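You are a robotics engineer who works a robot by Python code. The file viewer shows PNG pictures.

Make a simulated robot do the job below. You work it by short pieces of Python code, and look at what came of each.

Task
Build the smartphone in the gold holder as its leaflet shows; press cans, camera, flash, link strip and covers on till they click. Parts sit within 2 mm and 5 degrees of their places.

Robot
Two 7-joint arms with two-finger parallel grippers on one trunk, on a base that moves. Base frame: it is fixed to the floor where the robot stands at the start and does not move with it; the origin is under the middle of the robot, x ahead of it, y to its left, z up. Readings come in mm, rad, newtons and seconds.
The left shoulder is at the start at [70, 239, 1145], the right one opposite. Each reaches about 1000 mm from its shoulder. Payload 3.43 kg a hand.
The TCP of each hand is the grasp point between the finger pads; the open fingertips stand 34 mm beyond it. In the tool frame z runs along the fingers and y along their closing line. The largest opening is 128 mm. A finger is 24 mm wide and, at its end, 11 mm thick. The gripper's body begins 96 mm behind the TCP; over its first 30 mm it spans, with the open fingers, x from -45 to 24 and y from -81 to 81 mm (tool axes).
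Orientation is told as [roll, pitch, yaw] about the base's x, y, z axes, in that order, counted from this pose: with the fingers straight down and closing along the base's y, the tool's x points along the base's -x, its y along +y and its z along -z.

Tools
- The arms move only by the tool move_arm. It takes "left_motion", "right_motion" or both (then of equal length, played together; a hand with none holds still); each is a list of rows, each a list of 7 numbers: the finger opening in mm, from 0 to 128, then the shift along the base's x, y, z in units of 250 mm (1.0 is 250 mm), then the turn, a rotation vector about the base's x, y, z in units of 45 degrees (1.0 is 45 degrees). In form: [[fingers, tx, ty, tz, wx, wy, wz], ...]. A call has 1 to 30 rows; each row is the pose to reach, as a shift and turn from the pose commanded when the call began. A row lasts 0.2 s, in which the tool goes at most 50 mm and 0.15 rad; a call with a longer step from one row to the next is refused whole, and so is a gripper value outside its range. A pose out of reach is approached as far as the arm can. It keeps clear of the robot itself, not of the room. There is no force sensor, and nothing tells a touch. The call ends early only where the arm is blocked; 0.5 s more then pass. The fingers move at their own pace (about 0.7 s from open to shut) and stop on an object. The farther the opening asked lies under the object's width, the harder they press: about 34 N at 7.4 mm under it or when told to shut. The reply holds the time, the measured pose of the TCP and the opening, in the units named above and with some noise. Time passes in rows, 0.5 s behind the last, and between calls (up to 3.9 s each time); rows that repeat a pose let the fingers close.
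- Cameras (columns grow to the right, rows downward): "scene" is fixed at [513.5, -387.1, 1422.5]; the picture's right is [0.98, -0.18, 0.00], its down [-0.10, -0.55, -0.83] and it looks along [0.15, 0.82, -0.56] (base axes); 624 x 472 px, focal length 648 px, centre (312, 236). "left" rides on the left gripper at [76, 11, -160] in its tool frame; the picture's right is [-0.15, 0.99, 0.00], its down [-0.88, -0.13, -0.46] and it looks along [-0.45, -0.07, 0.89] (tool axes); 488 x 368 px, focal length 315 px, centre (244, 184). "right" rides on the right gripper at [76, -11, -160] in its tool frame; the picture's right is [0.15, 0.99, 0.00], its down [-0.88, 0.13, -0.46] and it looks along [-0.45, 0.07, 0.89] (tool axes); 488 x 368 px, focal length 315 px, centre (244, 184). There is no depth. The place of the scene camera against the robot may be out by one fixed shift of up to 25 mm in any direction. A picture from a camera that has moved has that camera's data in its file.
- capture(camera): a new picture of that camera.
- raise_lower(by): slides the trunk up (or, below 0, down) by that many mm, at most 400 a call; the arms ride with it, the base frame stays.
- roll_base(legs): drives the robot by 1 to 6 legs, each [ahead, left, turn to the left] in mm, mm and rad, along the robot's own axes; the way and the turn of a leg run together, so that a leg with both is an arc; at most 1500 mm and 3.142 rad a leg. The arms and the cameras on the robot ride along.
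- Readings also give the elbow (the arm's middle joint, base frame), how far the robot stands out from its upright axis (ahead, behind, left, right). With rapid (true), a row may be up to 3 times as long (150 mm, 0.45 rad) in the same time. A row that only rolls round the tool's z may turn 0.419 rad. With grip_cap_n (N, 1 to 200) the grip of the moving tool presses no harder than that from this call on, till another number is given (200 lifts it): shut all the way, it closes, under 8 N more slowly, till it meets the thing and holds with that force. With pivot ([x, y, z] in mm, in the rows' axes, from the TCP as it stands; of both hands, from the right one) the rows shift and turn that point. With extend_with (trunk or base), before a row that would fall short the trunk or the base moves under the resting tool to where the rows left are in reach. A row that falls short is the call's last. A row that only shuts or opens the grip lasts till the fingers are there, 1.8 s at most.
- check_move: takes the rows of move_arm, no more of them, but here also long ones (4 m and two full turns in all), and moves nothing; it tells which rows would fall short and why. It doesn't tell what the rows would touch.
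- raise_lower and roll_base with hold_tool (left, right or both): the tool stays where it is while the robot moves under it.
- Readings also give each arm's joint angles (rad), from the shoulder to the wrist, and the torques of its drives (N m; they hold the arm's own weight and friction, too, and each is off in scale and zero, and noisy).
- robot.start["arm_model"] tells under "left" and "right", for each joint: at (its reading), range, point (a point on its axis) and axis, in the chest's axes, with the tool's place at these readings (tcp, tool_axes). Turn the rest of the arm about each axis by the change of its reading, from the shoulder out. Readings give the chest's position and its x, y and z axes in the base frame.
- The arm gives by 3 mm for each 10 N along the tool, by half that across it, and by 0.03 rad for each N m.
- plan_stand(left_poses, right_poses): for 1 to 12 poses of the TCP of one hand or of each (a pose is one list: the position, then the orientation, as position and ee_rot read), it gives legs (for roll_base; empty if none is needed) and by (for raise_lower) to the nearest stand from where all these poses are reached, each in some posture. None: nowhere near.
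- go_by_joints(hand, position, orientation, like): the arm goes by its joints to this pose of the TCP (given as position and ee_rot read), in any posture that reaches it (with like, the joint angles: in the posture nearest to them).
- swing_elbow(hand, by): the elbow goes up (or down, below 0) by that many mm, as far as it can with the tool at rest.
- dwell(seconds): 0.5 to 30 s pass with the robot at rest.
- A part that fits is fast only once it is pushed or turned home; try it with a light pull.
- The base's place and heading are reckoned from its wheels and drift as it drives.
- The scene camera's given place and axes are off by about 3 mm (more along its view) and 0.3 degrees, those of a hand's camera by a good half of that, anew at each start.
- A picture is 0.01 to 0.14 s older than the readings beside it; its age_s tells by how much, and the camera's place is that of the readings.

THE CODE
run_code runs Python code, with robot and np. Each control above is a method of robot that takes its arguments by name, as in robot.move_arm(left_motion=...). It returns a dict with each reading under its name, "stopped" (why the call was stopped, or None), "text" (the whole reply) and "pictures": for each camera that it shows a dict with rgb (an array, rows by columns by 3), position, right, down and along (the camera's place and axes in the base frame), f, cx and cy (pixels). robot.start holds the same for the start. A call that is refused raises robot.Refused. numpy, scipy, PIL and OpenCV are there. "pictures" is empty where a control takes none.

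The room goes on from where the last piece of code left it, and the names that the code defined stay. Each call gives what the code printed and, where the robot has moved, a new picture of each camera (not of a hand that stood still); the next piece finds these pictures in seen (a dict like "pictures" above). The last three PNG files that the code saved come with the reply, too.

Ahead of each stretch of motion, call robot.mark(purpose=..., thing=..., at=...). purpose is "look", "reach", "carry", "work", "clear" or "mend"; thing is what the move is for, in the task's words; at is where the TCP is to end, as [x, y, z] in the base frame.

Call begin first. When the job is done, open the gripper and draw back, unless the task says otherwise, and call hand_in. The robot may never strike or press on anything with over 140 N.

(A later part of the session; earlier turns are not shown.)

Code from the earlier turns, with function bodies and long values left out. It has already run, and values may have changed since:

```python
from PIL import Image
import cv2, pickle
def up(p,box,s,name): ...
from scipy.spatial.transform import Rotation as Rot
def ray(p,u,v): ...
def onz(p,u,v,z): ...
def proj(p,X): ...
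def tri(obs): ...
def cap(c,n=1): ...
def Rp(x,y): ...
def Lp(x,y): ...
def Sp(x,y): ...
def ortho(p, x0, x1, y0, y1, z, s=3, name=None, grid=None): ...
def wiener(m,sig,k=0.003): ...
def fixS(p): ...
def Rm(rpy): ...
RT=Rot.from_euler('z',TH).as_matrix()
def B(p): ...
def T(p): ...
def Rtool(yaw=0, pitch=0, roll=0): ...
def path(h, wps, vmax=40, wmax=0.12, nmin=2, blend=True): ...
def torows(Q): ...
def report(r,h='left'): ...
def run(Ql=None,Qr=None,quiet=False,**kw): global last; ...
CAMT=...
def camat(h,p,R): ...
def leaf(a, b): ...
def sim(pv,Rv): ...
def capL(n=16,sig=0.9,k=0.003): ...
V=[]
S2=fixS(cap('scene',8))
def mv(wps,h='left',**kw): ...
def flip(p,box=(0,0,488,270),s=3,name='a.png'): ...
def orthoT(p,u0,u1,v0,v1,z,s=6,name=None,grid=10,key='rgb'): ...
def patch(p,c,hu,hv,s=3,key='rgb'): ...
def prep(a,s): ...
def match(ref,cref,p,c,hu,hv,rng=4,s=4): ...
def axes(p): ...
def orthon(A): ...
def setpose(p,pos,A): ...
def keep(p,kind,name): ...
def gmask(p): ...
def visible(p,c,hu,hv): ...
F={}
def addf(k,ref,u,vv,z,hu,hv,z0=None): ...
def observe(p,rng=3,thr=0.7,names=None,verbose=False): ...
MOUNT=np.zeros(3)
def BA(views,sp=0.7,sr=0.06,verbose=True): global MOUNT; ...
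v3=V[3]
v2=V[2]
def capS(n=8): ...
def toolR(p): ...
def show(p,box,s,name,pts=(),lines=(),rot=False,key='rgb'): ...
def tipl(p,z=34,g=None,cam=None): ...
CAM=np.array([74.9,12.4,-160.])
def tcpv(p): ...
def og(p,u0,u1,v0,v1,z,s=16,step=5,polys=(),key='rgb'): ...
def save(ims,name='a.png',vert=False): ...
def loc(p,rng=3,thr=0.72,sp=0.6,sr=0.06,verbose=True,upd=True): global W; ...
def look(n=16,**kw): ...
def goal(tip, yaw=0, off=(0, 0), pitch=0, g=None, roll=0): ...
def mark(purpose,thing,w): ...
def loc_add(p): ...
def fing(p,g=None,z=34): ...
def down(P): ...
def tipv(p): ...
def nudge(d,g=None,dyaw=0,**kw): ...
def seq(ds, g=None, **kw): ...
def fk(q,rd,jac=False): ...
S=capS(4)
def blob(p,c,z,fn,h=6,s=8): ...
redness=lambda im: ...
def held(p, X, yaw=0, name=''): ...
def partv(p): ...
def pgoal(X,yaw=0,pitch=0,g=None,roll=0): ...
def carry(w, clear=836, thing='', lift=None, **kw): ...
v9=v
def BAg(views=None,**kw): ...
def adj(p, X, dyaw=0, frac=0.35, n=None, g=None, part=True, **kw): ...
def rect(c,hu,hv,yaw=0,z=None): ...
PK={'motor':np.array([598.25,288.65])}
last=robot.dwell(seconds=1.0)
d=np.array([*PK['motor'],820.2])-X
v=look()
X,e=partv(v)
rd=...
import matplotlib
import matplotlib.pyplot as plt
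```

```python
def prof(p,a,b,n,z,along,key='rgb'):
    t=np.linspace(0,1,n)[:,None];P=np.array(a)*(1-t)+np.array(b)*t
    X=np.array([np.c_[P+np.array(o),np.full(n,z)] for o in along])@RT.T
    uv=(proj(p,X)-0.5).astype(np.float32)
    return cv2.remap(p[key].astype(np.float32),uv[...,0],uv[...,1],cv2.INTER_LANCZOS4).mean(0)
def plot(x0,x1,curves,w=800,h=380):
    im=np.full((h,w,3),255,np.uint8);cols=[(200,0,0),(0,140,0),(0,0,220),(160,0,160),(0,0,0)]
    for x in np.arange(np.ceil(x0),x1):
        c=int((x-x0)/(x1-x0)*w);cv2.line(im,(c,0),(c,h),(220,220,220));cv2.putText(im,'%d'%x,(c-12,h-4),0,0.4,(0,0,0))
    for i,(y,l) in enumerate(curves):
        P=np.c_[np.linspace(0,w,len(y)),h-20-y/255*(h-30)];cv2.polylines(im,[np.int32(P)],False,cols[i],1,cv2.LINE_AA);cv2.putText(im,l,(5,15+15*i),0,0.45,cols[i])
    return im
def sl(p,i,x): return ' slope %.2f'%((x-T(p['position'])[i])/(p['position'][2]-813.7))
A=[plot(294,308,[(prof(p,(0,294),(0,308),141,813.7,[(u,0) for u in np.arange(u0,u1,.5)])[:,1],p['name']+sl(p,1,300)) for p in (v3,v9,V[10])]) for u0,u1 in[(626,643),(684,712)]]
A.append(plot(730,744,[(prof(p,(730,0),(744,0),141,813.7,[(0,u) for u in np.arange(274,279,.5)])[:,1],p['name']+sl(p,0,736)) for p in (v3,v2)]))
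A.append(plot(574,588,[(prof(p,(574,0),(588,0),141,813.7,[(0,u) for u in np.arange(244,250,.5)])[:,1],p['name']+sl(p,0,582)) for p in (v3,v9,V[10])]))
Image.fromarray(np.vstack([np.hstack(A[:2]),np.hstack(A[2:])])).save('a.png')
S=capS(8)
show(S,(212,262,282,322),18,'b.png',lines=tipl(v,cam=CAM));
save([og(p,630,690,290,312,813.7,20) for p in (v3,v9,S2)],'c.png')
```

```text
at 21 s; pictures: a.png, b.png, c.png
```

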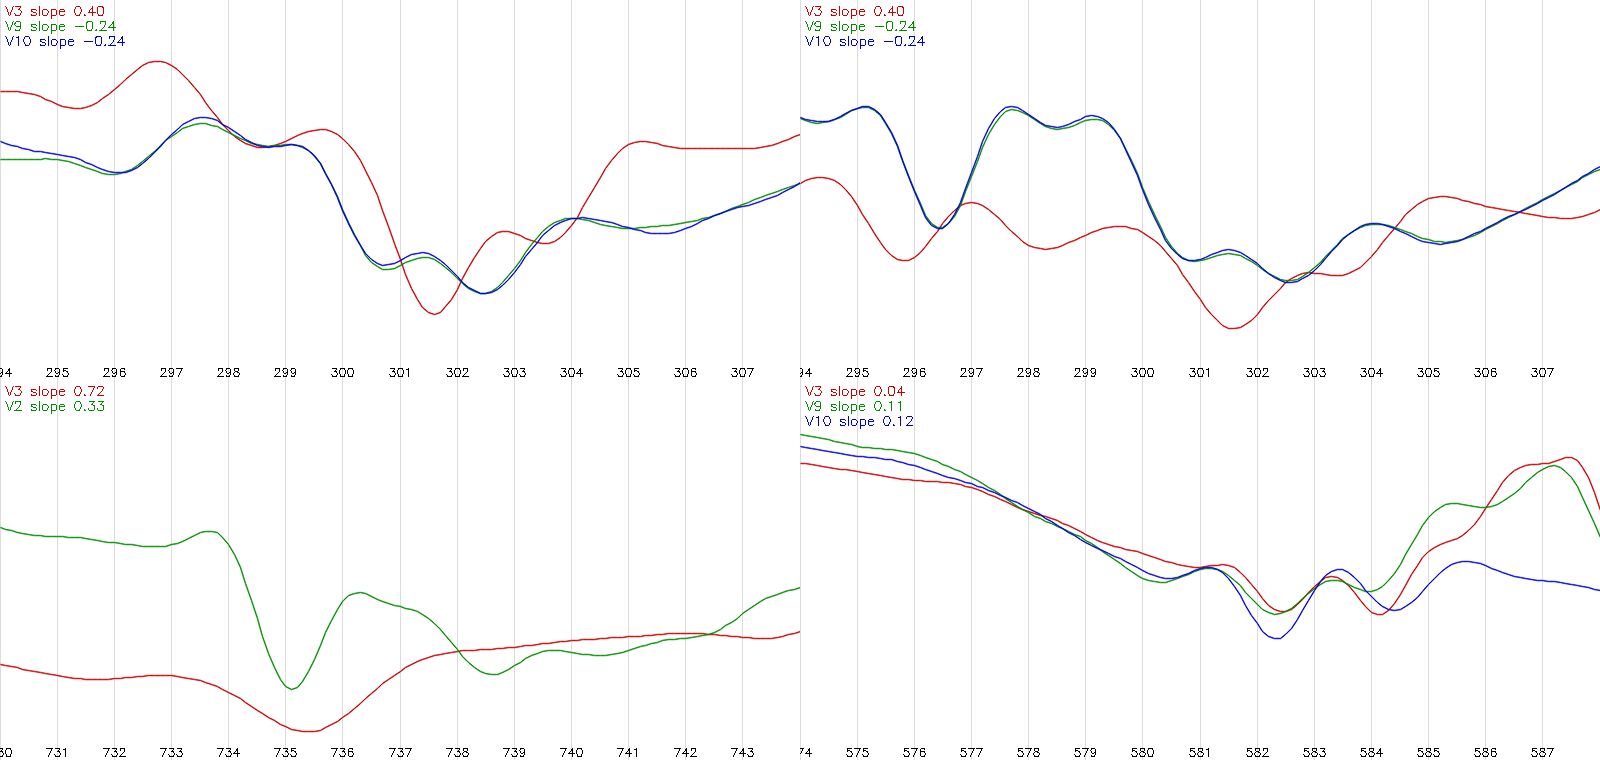

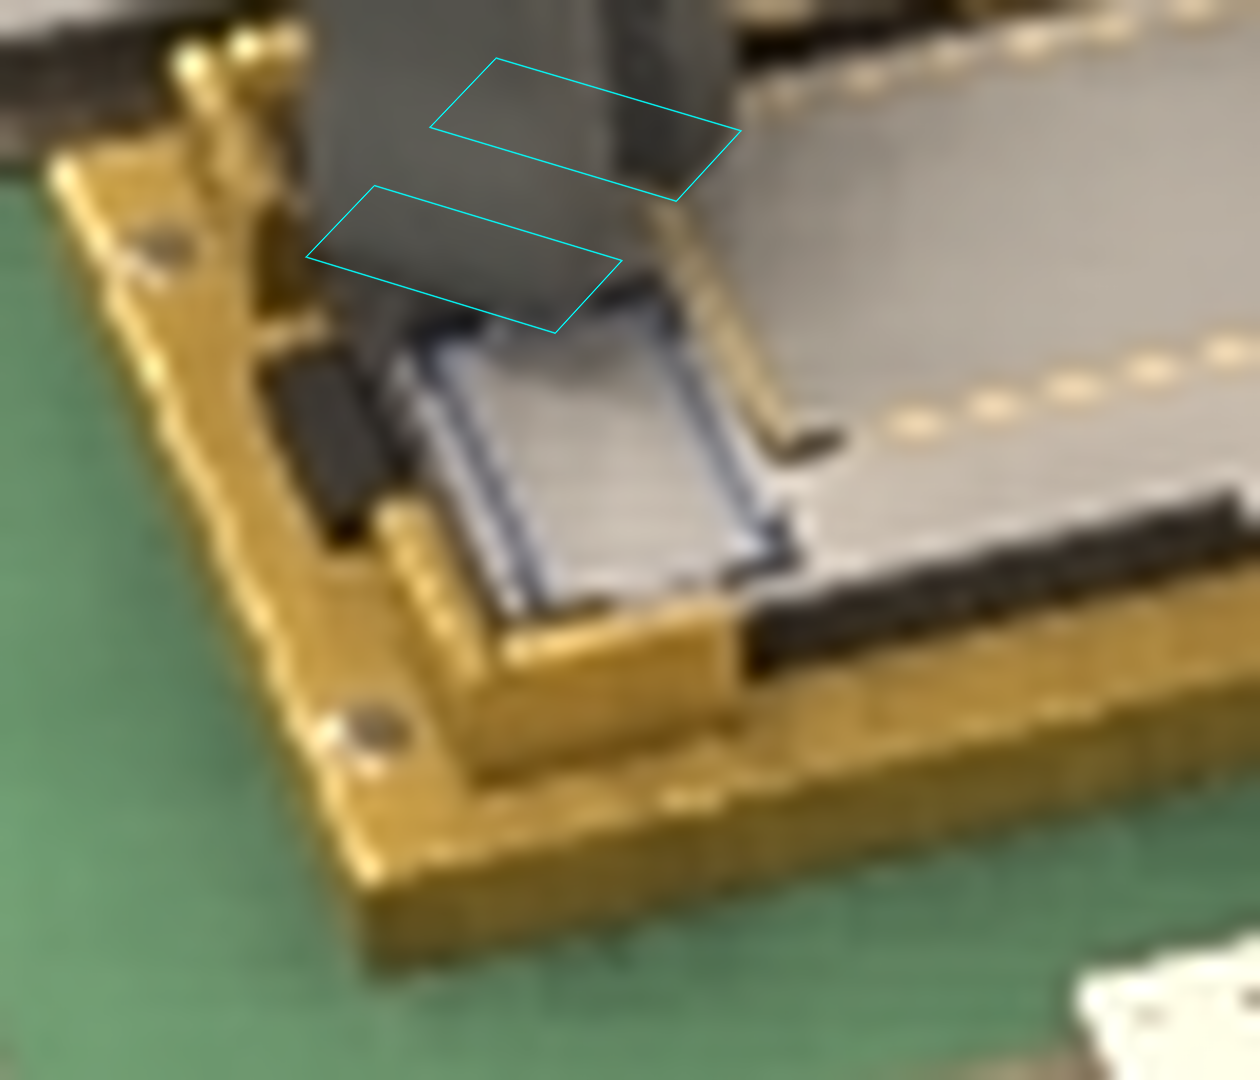

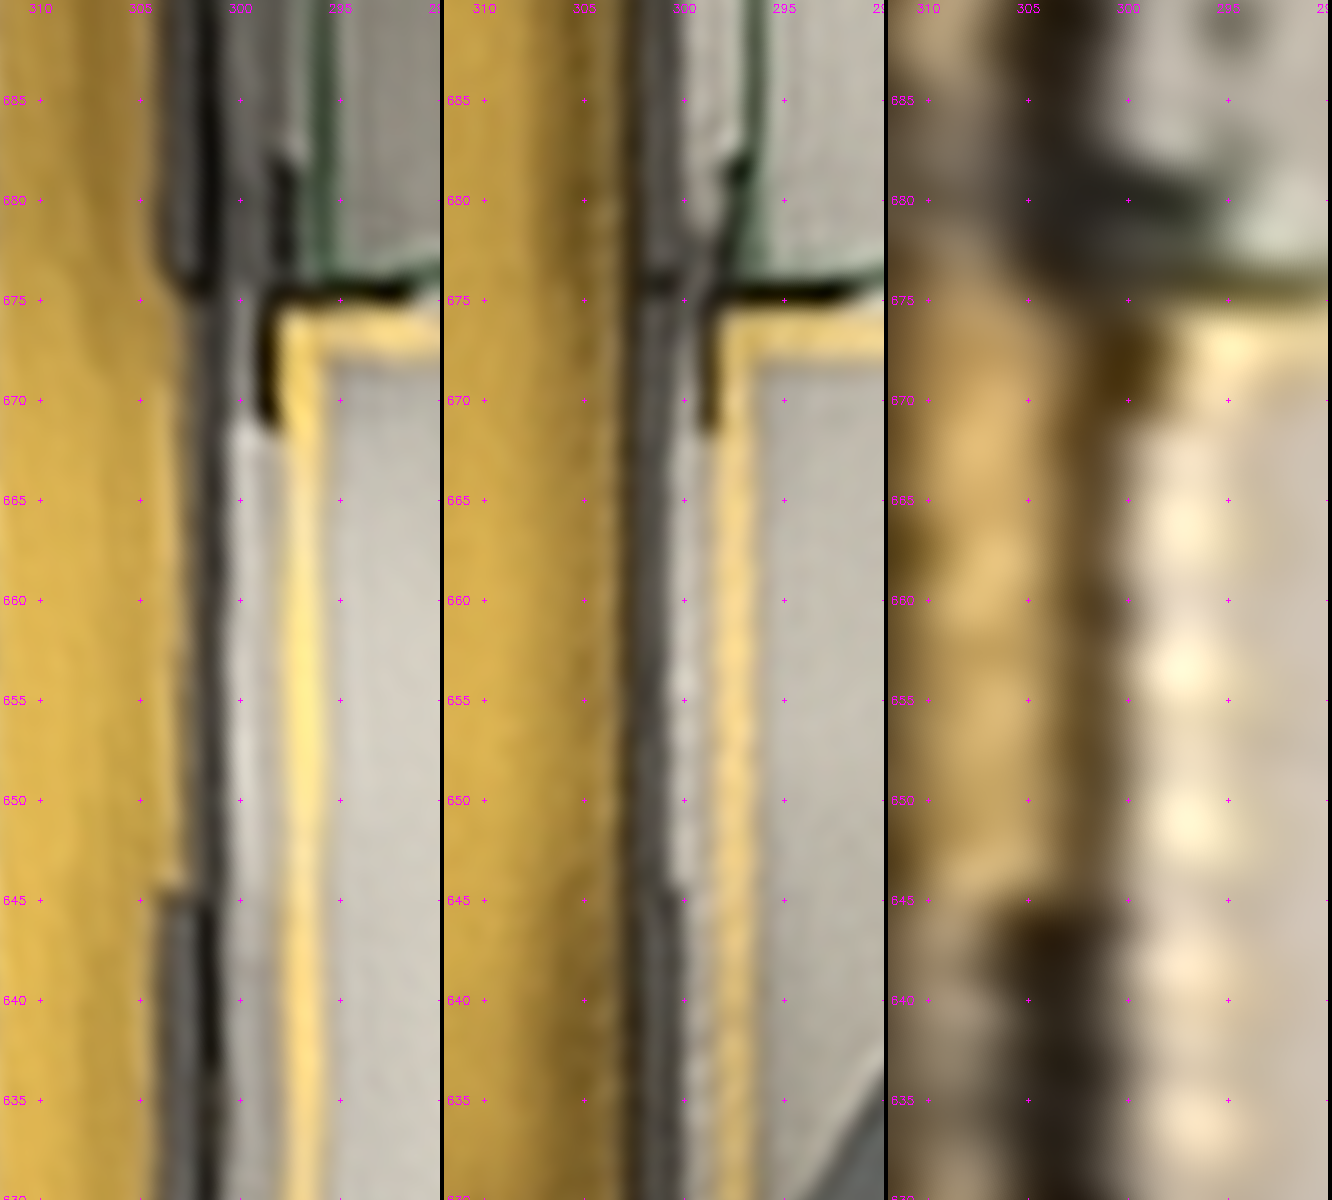

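```python
r=seq([[0.2,0.1,1.6],[0.3,0.15,2.2]])
v=look()
X,e=partv(v);print(X,e,blob(v,X[:2],X[2],redness,4.2),r['left_joint torques'])
```

```text
V13 tip [601.22 285.1  818.69] W [-2.32 -1.52 -0.26] dcam [0.08 0.18 0.22] [-0.   -0.01  0.04] tcpread-vis [ 1.75  0.8  -0.89] rot [-0.14  0.24 -0.12] gap 9.1
    purple:0.07 pk_bat4:0.18 sdpk:0.06 simpk:0.08 flhole:0.18 pk_mb1:0.05 screwL:0.13 clampN_L:0.10 clampN_R:1.02 holdNL:0.09 simpk2:0.07 simpk1:0.01 sdpk1:0.05 camhole:0.12 screwR:0.06
[597.85 288.81 821.27] [-0.12  0.26 -0.89] [597.82 288.85 821.27] [18.78, 6.07, 10.5, 0.77, -0.78, -0.24, -0.11]
at 21 s; pictures: scene
```

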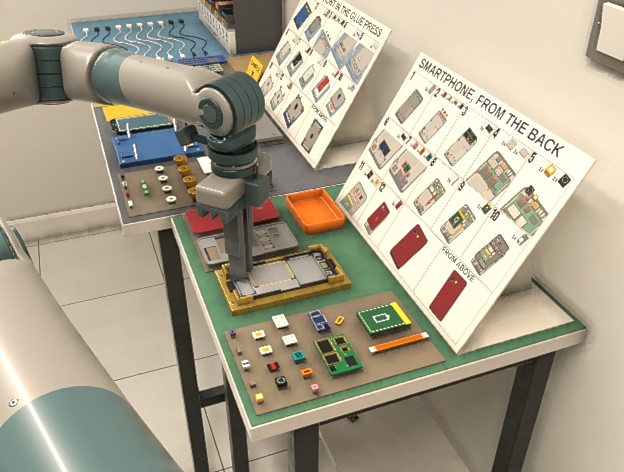

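```python
r=seq([[0.4,-0.1,-0.6],[0.45,-0.1,-1.8],[0.45,-0.1,-2.8]])
v=look()
X,e=partv(v);print(X,e,blob(v,X[:2],X[2],redness,4.2),r['left_joint torques'])
save([og(v,578,618,270,312,813.7,22,polys=down(fing(v))+[(rect(PK['motor'],6,6),(0,255,0)),(rect(X,5,5),(255,255,0))])])
```

```text
V14 tip [602.02 285.86 818.55] W [-2.1  -0.74  2.4 ] dcam [-0.75  0.02  0.47] [-0.04  0.04  0.06] tcpread-vis [ 3.58 -1.77  0.85] rot [-0.    0.03 -0.09] gap 9.1
    purple:0.02 sdpk:0.04 flhole:0.11 matNL:0.16 pk_mb1:0.06 screwL:0.07 clampN_L:0.09 clampN_R:1.03 holdNL:0.07 simpk2:0.20 simpk1:0.03 sdpk1:0.07 camhole:0.17 screwR:0.05
[598.49 289.47 821.12] [-0.02  0.11 -0.85] [598.47 289.52 821.12] [17.38, 3.6, 9.75, 1.23, -0.51, 0.3, 0.0]
at 22 s; pictures: scene, a.png
```

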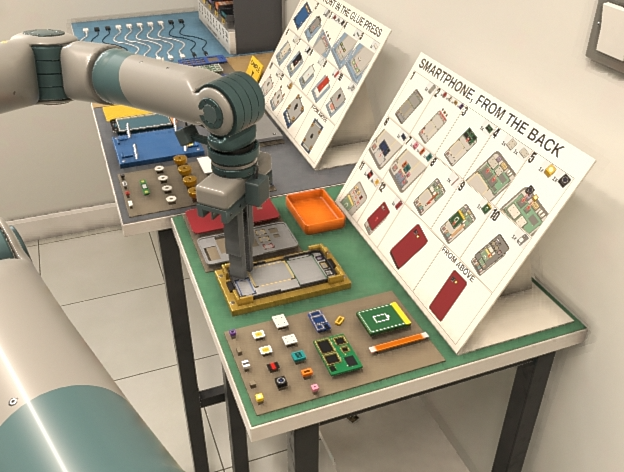

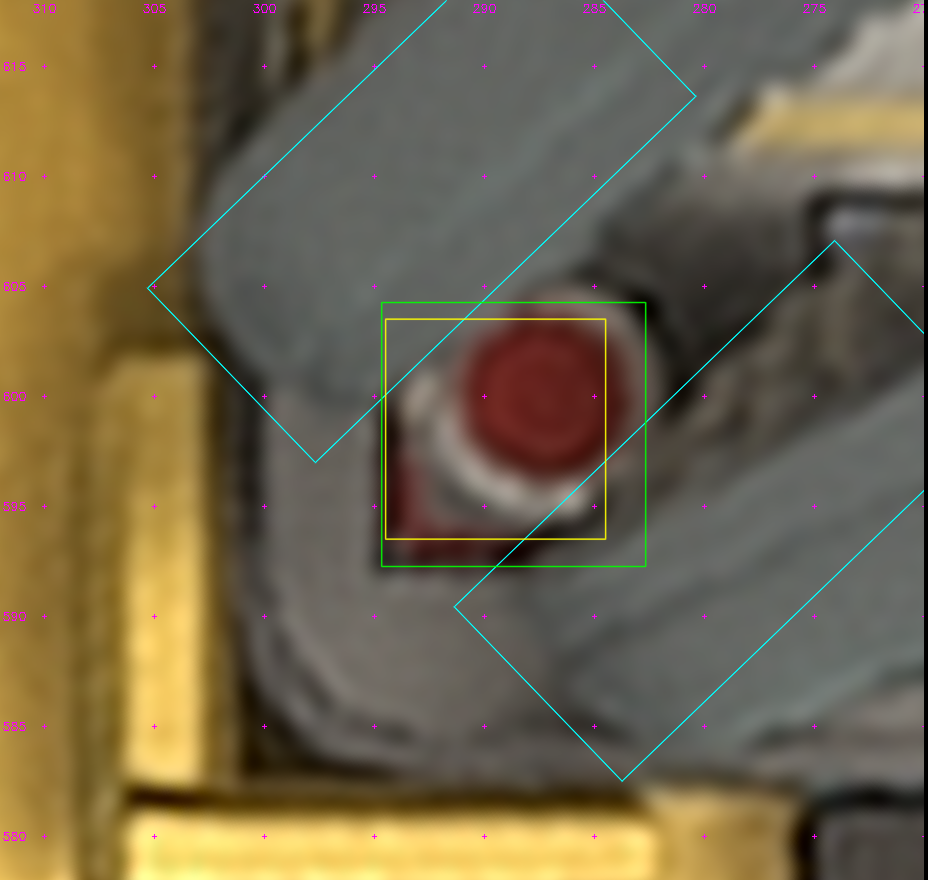

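```python
r=seq([[-0.1,-0.5,0.6],[-0.2,-1.0,0.9]])
v=look()
X,e=partv(v);print(X,e,blob(v,X[:2],X[2],redness,4.2),r['left_joint torques'])
```

```text
V15 tip [601.94 285.54 818.59] W [-1.95 -0.04  1.54] dcam [-0.24  1.07 -0.4 ] [ 0.08 -0.01 -0.  ] tcpread-vis [ 3.71 -1.58  0.71] rot [-0.03  0.07 -0.02] gap 9.1
    purple:0.17 sdpk:0.03 flhole:0.12 pk_mb1:0.13 screwL:0.08 clampN_L:0.08 clampN_R:1.06 holdNL:0.11 simpk2:0.08 simpk1:0.05 sdpk1:0.05 camhole:0.19 screwR:0.06
[598.49 289.49 821.07] [ 0.07  0.1  -0.84] [598.47 289.54 821.07] [17.63, 2.91, 9.34, 1.61, -0.2, 0.52, -0.06]
at 22 s; pictures: scene
```

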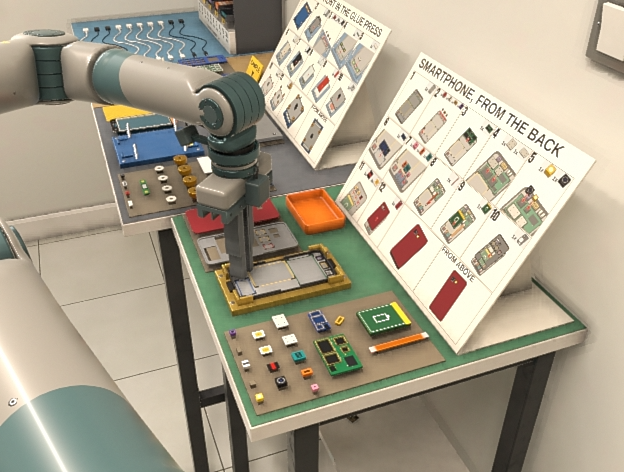

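```python
def toolR(p):
    A=axes(p)
    if 'A0' in p: A=orthon(A)@Rot.from_rotvec(np.radians(MOUNT)).as_matrix().T
    return A@CAMT['left'][1].T
held(V[8],blob(V[8],(555,72.8),F['motor']['X'][2],redness),name='motor')
r=seq([[0,-0.2,0.5],[0,-0.4,0.7]])
v=look()
X,e=partv(v);print(X,e,blob(v,X[:2],X[2],redness,4.2),r['left_joint torques'])
```

```text
in hand at [ 5.06  0.06 31.45]
V16 tip [601.94 285.75 818.5 ] W [-1.95  0.41  0.75] dcam [-0.76  0.25 -0.89] [-0.02  0.05  0.04] tcpread-vis [ 3.71 -1.64  0.8 ] rot [0.24 0.08 0.01] gap 9.1
    purple:0.07 sdpk:0.08 flhole:0.13 pk_mb1:0.08 screwL:0.03 clampN_L:0.09 clampN_R:1.06 holdNL:0.16 simpk2:0.16 simpk1:0.04 sdpk1:0.09 camhole:0.10 screwR:0.09
[598.47 289.42 821.07] [ 0.26  0.12 -0.81] [598.44 289.47 821.07] [18.23, 2.05, 9.99, 2.7, 0.11, 0.8, -0.01]
at 23 s; pictures: scene
```

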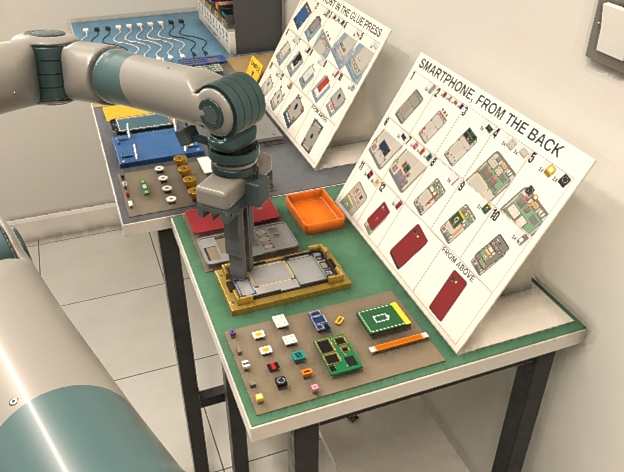

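```python
r=seq([[0,1.0,0.6],[0,1.1,1.6],[0,1.1,2.0]])
v=look()
X,e=partv(v);print(X,e,blob(v,X[:2],X[2],redness,4.2),r['left_joint torques'])
```

```text
V17 tip [602.02 285.01 819.31] W [-1.89 -1.21 -0.44] dcam [-0.46 -0.71 -0.71] [0.   0.03 0.03] tcpread-vis [2.2  0.89 1.29] rot [-0.13  0.03 -0.14] gap 9.1
    purple:0.17 pk_bat4:0.13 sdpk:0.12 simpk:0.06 flhole:0.15 pk_mb1:0.08 screwL:0.09 clampN_L:0.20 clampN_R:1.03 holdNL:0.13 simpk2:0.12 simpk1:0.07 sdpk1:0.06 camhole:0.11 holdFL:0.27 screwR:0.11
[598.55 288.71 821.86] [-0.11  0.07 -0.95] [598.54 288.75 821.86] [18.47, 5.13, 11.02, 2.3, -0.03, -0.01, -0.11]
at 24 s; pictures: scene
```

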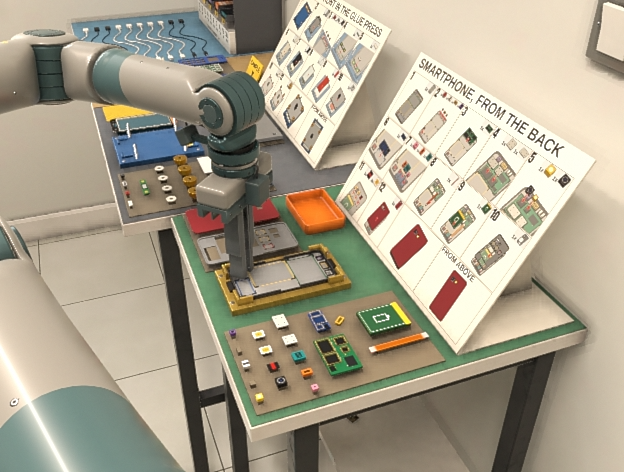

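```python
r=seq([[-0.25,-0.05,-0.3],[-0.25,-0.05,-1.0],[-0.25,-0.05,-1.7]])
v=look()
X,e=partv(v);print(X,e,blob(v,X[:2],X[2],redness,4.2),r['left_joint torques'])
```

```text
V18 tip [601.7  285.32 818.76] W [-1.98 -0.91  0.71] dcam [ 0.41  0.61 -0.19] [-0.01 -0.01  0.01] tcpread-vis [ 1.75 -1.36 -0.06] rot [-0.04  0.   -0.07] gap 9.1
    purple:0.11 pk_bat4:0.17 sdpk:0.03 simpk:0.06 flhole:0.08 pk_mb1:0.05 screwL:0.05 clampN_L:0.10 clampN_R:1.12 holdNL:0.15 simpk2:0.18 simpk1:0.04 sdpk1:0.07 camhole:0.11 screwR:0.04
[598.23 289.01 821.31] [-0.02  0.04 -0.88] [598.21 289.05 821.31] [18.18, 5.31, 10.42, 2.36, -0.21, -0.07, -0.02]
at 24 s; pictures: scene
```

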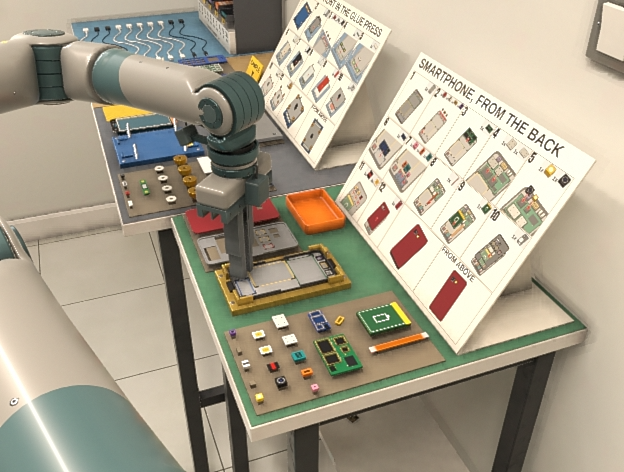

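```python
r=seq([[0,-0.2,-0.2,0],[0,-0.2,-0.2,13.5]])
v=look()
print(blob(v,PK['motor'],818.85,redness,4.5),r['left_joint torques'],r['t'])
save([og(v,578,618,270,312,818.85,22,polys=[(rect(PK['motor'],6,6,z=813.7),(0,255,0)),(rect(PK['motor'],5,5),(255,255,0))])])
```

```text
V19 tip [601.72 285.35 818.69] W [-1.94 -0.7   0.84] dcam [ 0.42  0.6  -0.19] [ 0.   -0.02  0.01] tcpread-vis [ 1.72 -1.37  0.11] rot [ 0.    0.03 -0.04] gap 13.3
    purple:0.02 sdpk:0.04 simpk:0.06 flhole:0.06 pk_mb1:0.07 screwL:0.05 clampN_L:0.05 holdNL:0.18 simpk2:0.19 simpk1:0.05 sdpk1:0.06 camhole:0.11 screwR:0.06
[597.78 289.28 818.85] [17.96, 3.95, 10.03, 1.46, -0.27, 0.08, -0.13] 24.9
at 25 s; pictures: scene, left, a.png
```

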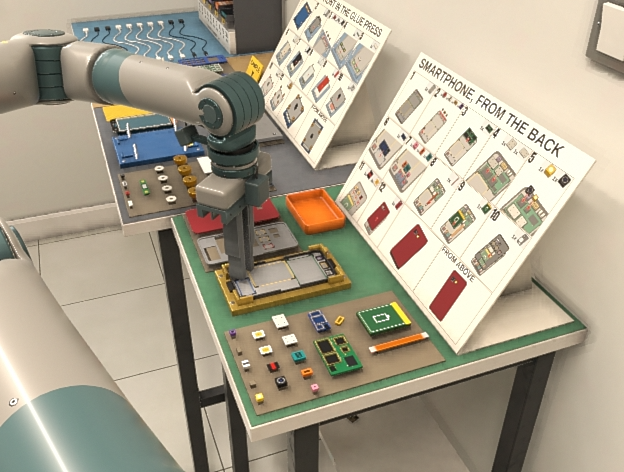

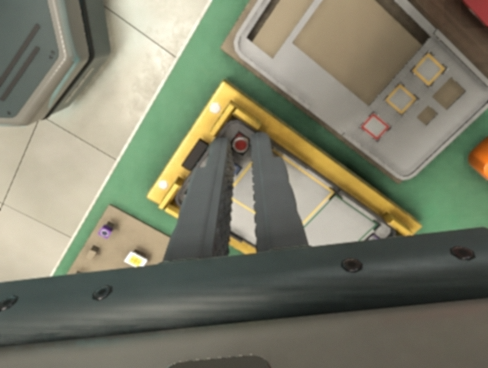

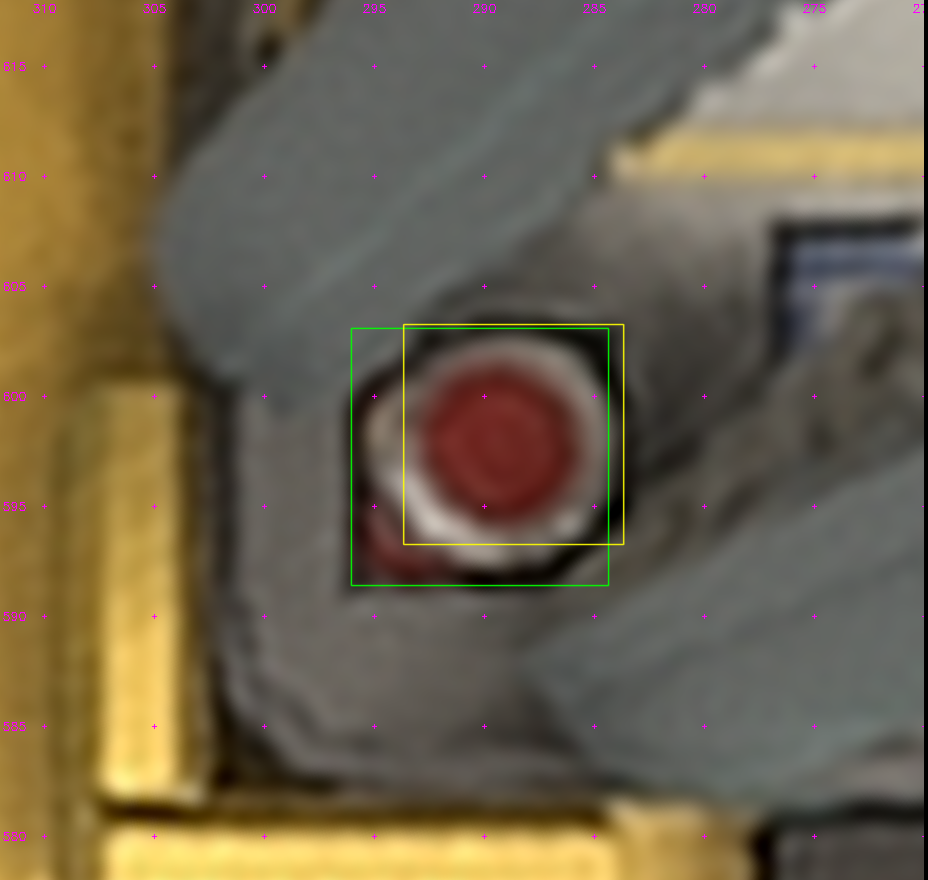

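```python
def reach(w,thing,clear=840,**kw):
    Q=carry(w,clear,**kw)
    mark('reach',thing,w)
    return run(Q,quiet=True)
for k in ['clampN_R','pk_motor']: F[k]['alive']=False
W=np.array([-2.0,-1.9,0.2])
w=goal([555.3,103.3,817.5],0,(-6.3,0),g=18)
r=reach(w,'white sensor part')
v=look()
S=capS(8)
save([og(v,535,585,60,150,813.3,14,polys=down(fing(v)))],'a.png')
save([show(S,(212,262,262,312),16,None),show(S2,(212,262,262,312),16,None)],'b.png')
```

```text
V20 tip [549.38 105.61 817.08] W [-1.44  0.23 -0.22] dcam [-0.46  1.3  -0.17] [0.04 0.01 0.07] tcpread-vis [0.88 1.14 1.12] rot [ 0.29  0.3  -0.22] gap 18.2
    white:0.15 purple:0.02 teal:0.06 pk_sub2:0.30 pk_bat:0.10 matNL:0.12 matNR:0.14
at 28 s; pictures: scene, left, a.png, b.png
```

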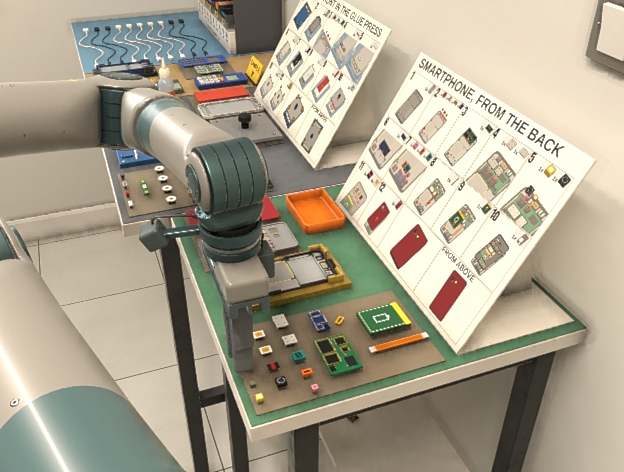

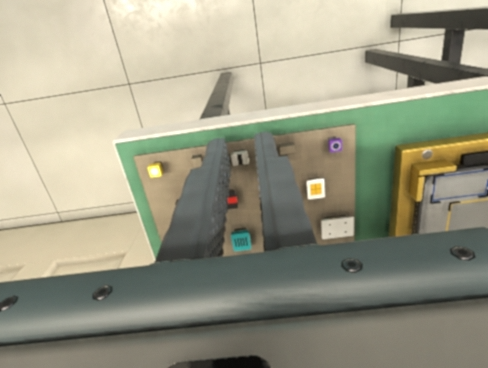

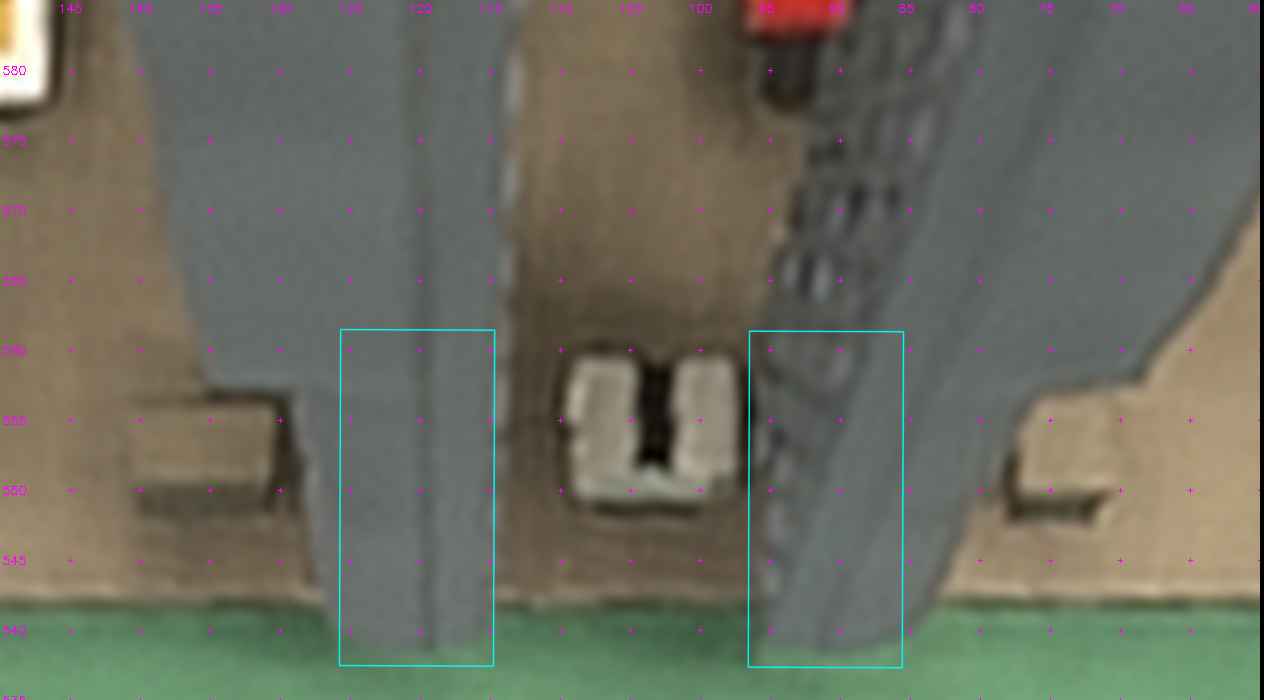

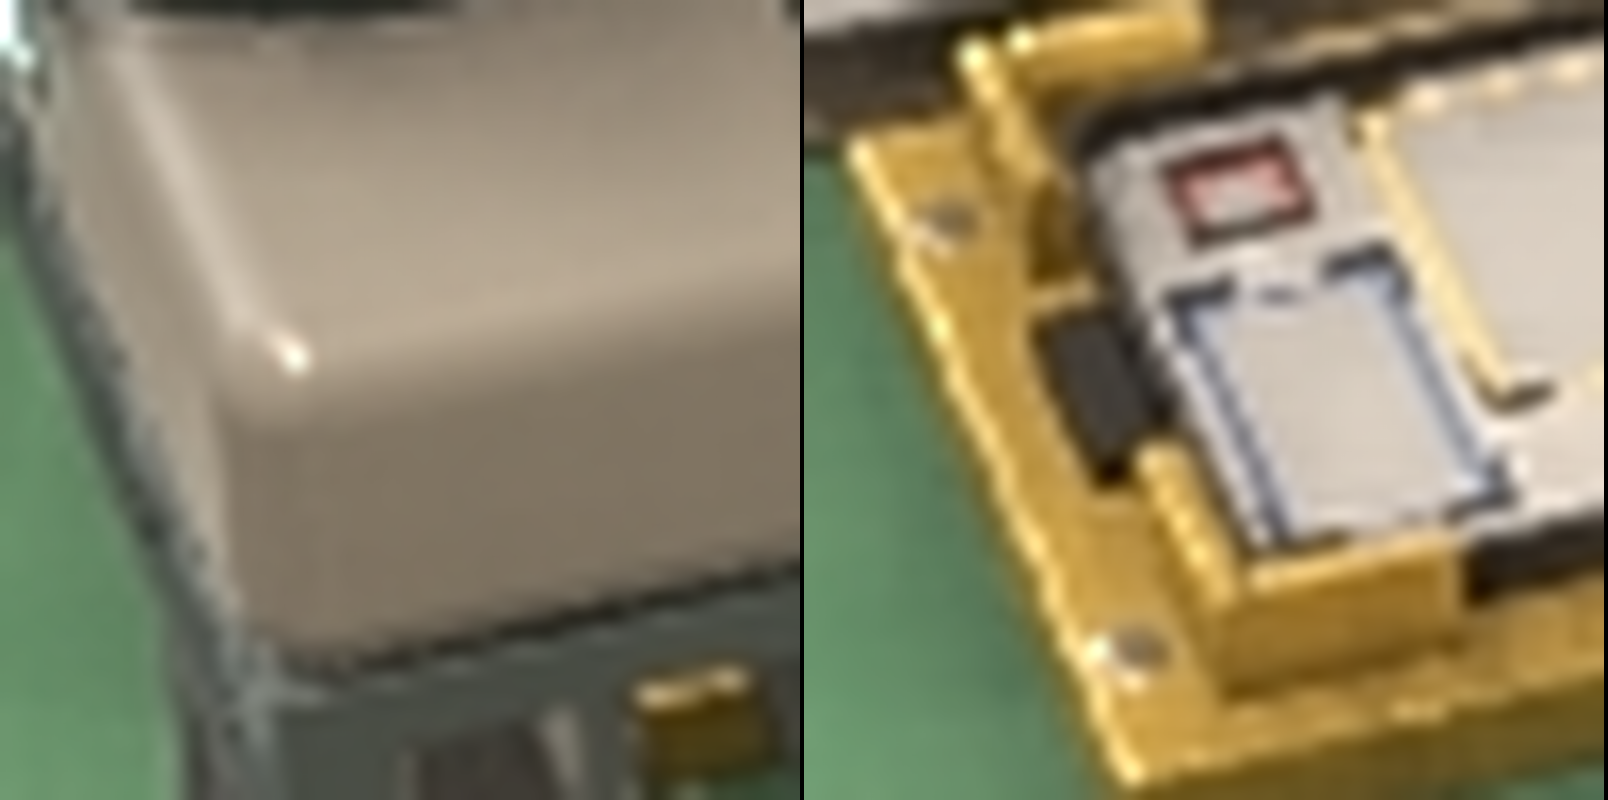

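```python
v=look(12)
print(v['rd']['t'],robot.capture(camera='left')['text'])
def fitrect(p,c,z,hu,hv,yaw=0,rng=1.3,key='rgb',sides=(1,1,1,1),frac=0.7,ch=None,verbose=True,sign=0):
    # edge positions of a top face; sides: far, near, left, right
    R=Rot.from_euler('z',yaw,degrees=True).as_matrix()[:2,:2];eu,ev=R.T;c=np.array(c[:2],float);out=[]
    for use,(n,t,h,l) in zip(sides,[(eu,ev,hu,hv),(-eu,ev,hu,hv),(ev,eu,hv,hu),(-ev,eu,hv,hu)]):
        if not use: out.append(np.nan);continue
        m_=int(rng*20)+1
        pr=prof(p,c+n*(h-rng),c+n*(h+rng),m_,z,[t*s_ for s_ in np.linspace(-l*frac,l*frac,15)],key)
        gr=np.diff(pr,axis=0)
        g=np.linalg.norm(gr,axis=1) if ch is None else gr@np.array(ch)
        i=int(np.clip(g.argmax(),1,len(g)-2));den=(g[i-1]-2*g[i]+g[i+1]);di=0.5*(g[i-1]-g[i+1])/den if den<0 else 0
        out.append(h-rng+(i+np.clip(di,-1,1)+.5)*2*rng/(m_-1))
    o=np.array(out);cc=c+eu*(o[0]-o[1])/2*(1 if np.isfinite(o[0]-o[1]) else 0) if np.isfinite(o[0]-o[1]) else c.copy()
    if np.isfinite(o[2]-o[3]): cc=cc+ev*(o[2]-o[3])/2
    if verbose: print('  ',p['name'],'edges',o,'centre',cc,'size',o[0]+o[1],o[2]+o[3])
    return o,cc
for p in (V[3],V[4],V[5],V[7],v): fitrect(p,(555.3,103.3),813.25,4.2,6,ch=(-1,-1,-1))
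```

```text
V21 tip [549.39 105.61 817.07] W [-1.44  0.23 -0.23] dcam [-0.45  1.3  -0.17] [0.04 0.01 0.07] tcpread-vis [0.87 1.14 1.13] rot [ 0.29  0.3  -0.22] gap 18.2
    white:0.14 purple:0.02 teal:0.06 pk_sub2:0.30 pk_bat:0.11 matNL:0.13 matNR:0.14
27.8 taken
   V3 edges [4.18 4.39 5.75 5.88] centre [555.2  103.24] size 8.571683065149259 11.62380301568462
   V4 edges [4.23 5.35 5.59 6.07] centre [554.74 103.06] size 9.583259964907377 11.662403807780487
   V5 edges [4.19 5.04 5.97 5.83] centre [554.88 103.37] size 9.229775171364466 11.798048868855293
   V7 edges [4.21 5.09 5.79 5.82] centre [554.86 103.28] size 9.300007855427161 11.61519012199992
   V21 edges [4.05 5.42 6.02 5.97] centre [554.61 103.32] size 9.473059033051868 11.990639345632585
at 28 s; pictures: none, as the robot has not moved
```

```python
r=adj(v,[549.0,103.25,811.9],part=False,n=4,frac=0.5)
v=look(12)
save([og(v,535,575,80,130,813.3,18,polys=down(fing(v)))],'a.png');print(r['left_joint torques'])
```

```text
V22 tip [548.31 102.24 811.95] W [-2.17 -0.78 -0.18] dcam [-0.48  1.27 -0.81] [0.03 0.02 0.08] tcpread-vis [1.13 0.91 1.26] rot [ 0.29  0.22 -0.24] gap 18.2
    white:0.13 purple:0.04 pk_sub2:0.31 pk_bat:0.06 matNL:0.24 matNR:0.18
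[22.05, 1.68, 9.97, 2.92, -0.18, -0.03, -0.03]
at 29 s; pictures: scene, left, a.png
```

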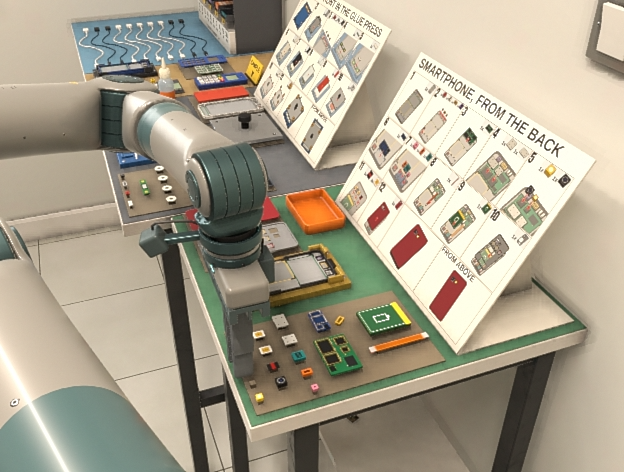

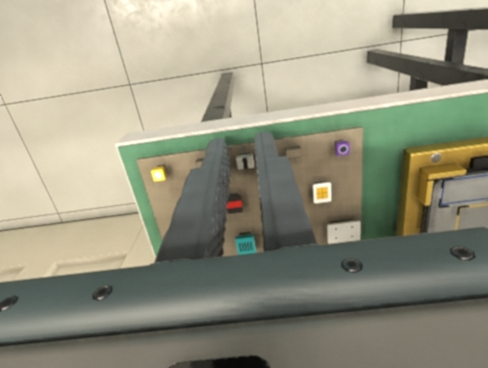

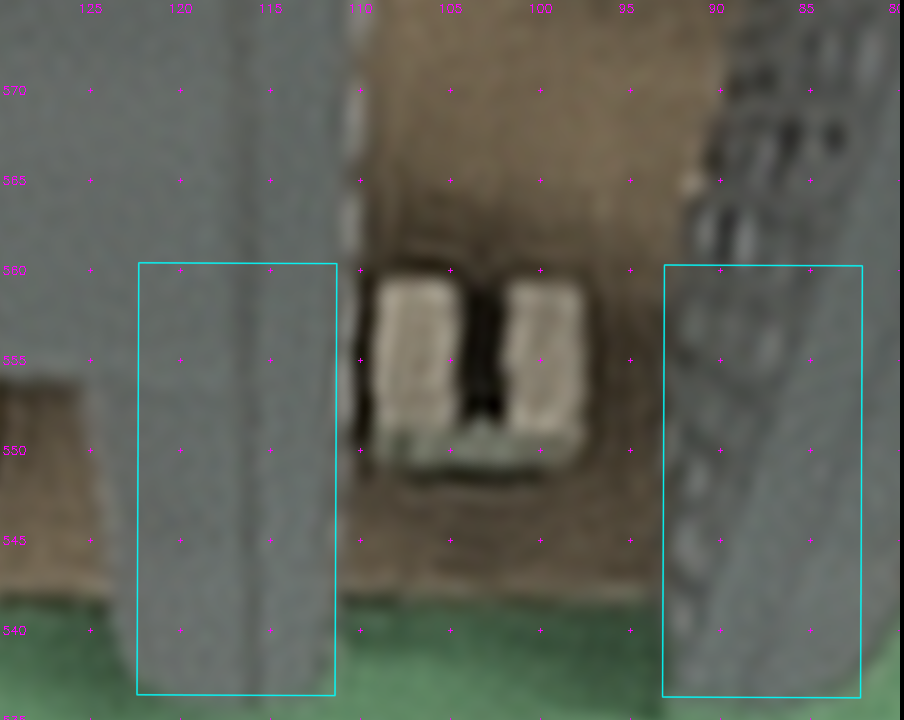

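```python
r=seq([[0,0.8,0,18],[0,0.8,0,0]])
v=look(16)
o,c=fitrect(v,(555.3,103.2),813.25,4.2,6,ch=(-1,-1,-1))
save([og(v,535,575,80,130,813.3,18,polys=down(fing(v)))],'a.png');print(r['left_joint torques'])
save([og(v2,718,740,230,295,813.7,22)],'b.png')
```

```text
V23 tip [548.36 103.65 811.95] W [-2.28 -0.03 -0.18] dcam [-0.56  1.62  0.6 ] [0.06 0.   0.05] tcpread-vis [2.83 0.28 0.25] rot [ 0.06 -0.05 -0.25] gap 10.6
    purple:0.08 pk_sub2:0.26 pk_bat:0.10 matNL:0.09 matNR:0.03
   V23 edges [4.57 5.25 5.99 4.8 ] centre [554.96 103.8 ] size 9.822159660707221 10.787172506127886
[22.04, 2.53, 10.63, 2.83, -0.16, -0.04, -0.02]
at 30 s; pictures: scene, left, a.png, b.png
```

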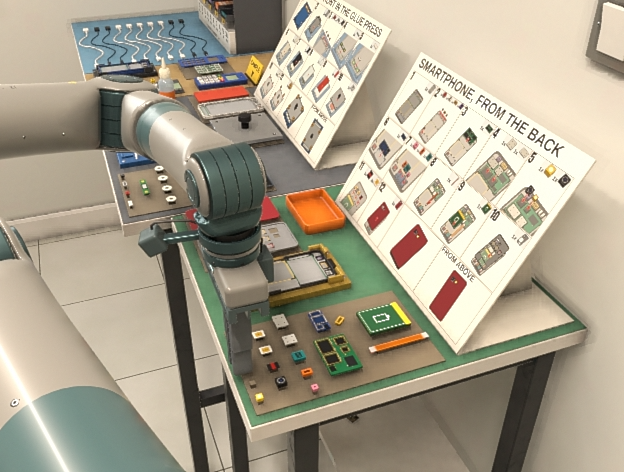

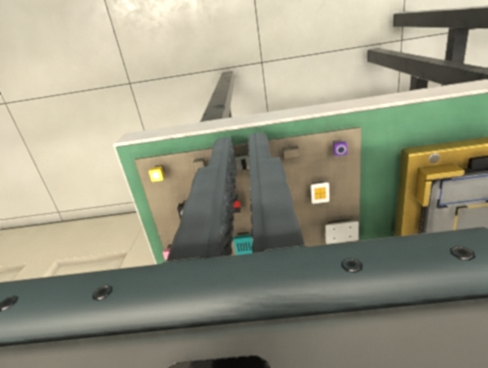

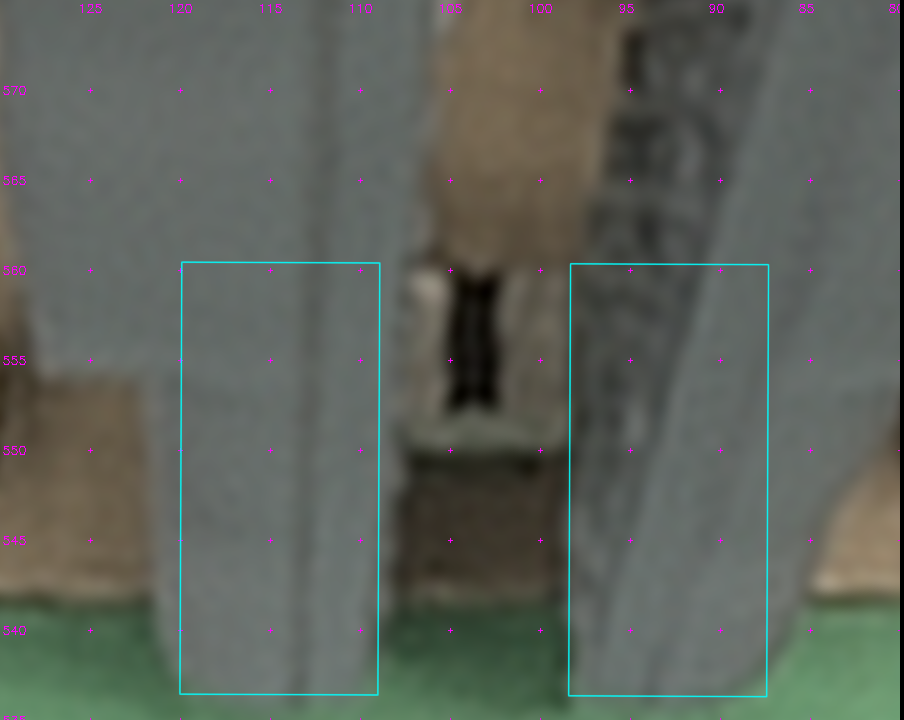

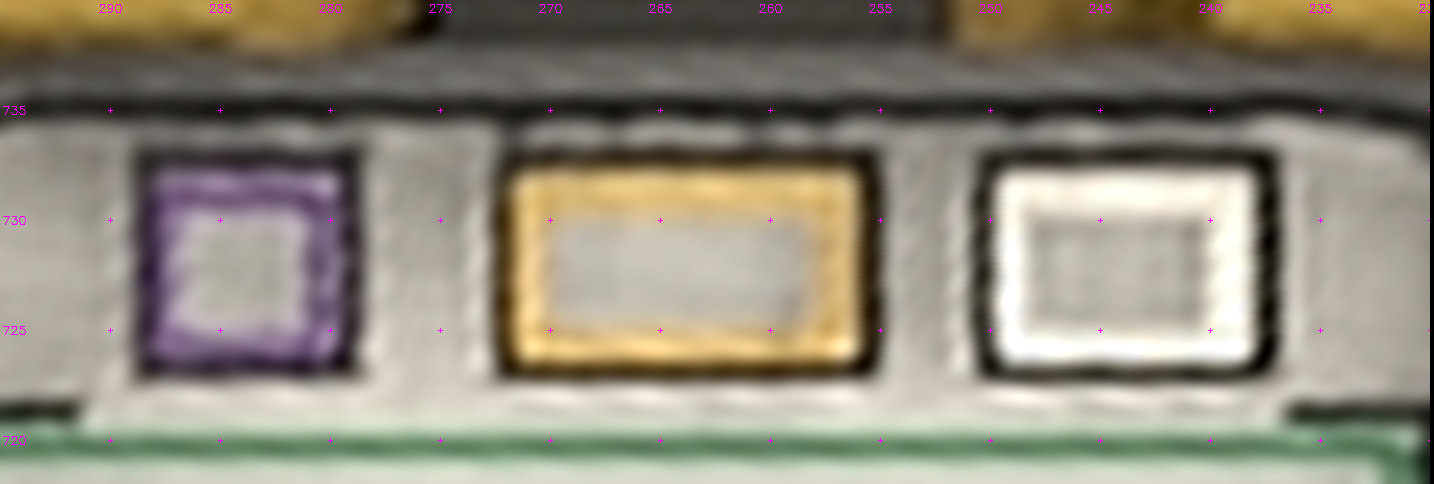

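```python
A=[]
for vv in [(103.25,103.65),(100.0,100.4)]:
    A.append(plot(544,564,[(prof(p,(544,c_),(564,c_),201,813.25,[(0,u) for u in np.linspace(-.6,.6,5)])[:,1]*k_,p['name']) for p,c_,k_ in ((V[22],vv[0],1.5),(V[23],vv[1],2),(V[21],vv[0],1))]))
g=lambda im,k:np.clip(im.astype(float)*k,0,255).astype(np.uint8)
Image.fromarray(np.vstack([np.hstack(A),np.hstack([g(og(p,546,562,92,112,813.25,40),k) for p,k in((V[22],1.4),(V[23],2))])])).save('a.png')
```

```text
at 30 s; pictures: a.png
```

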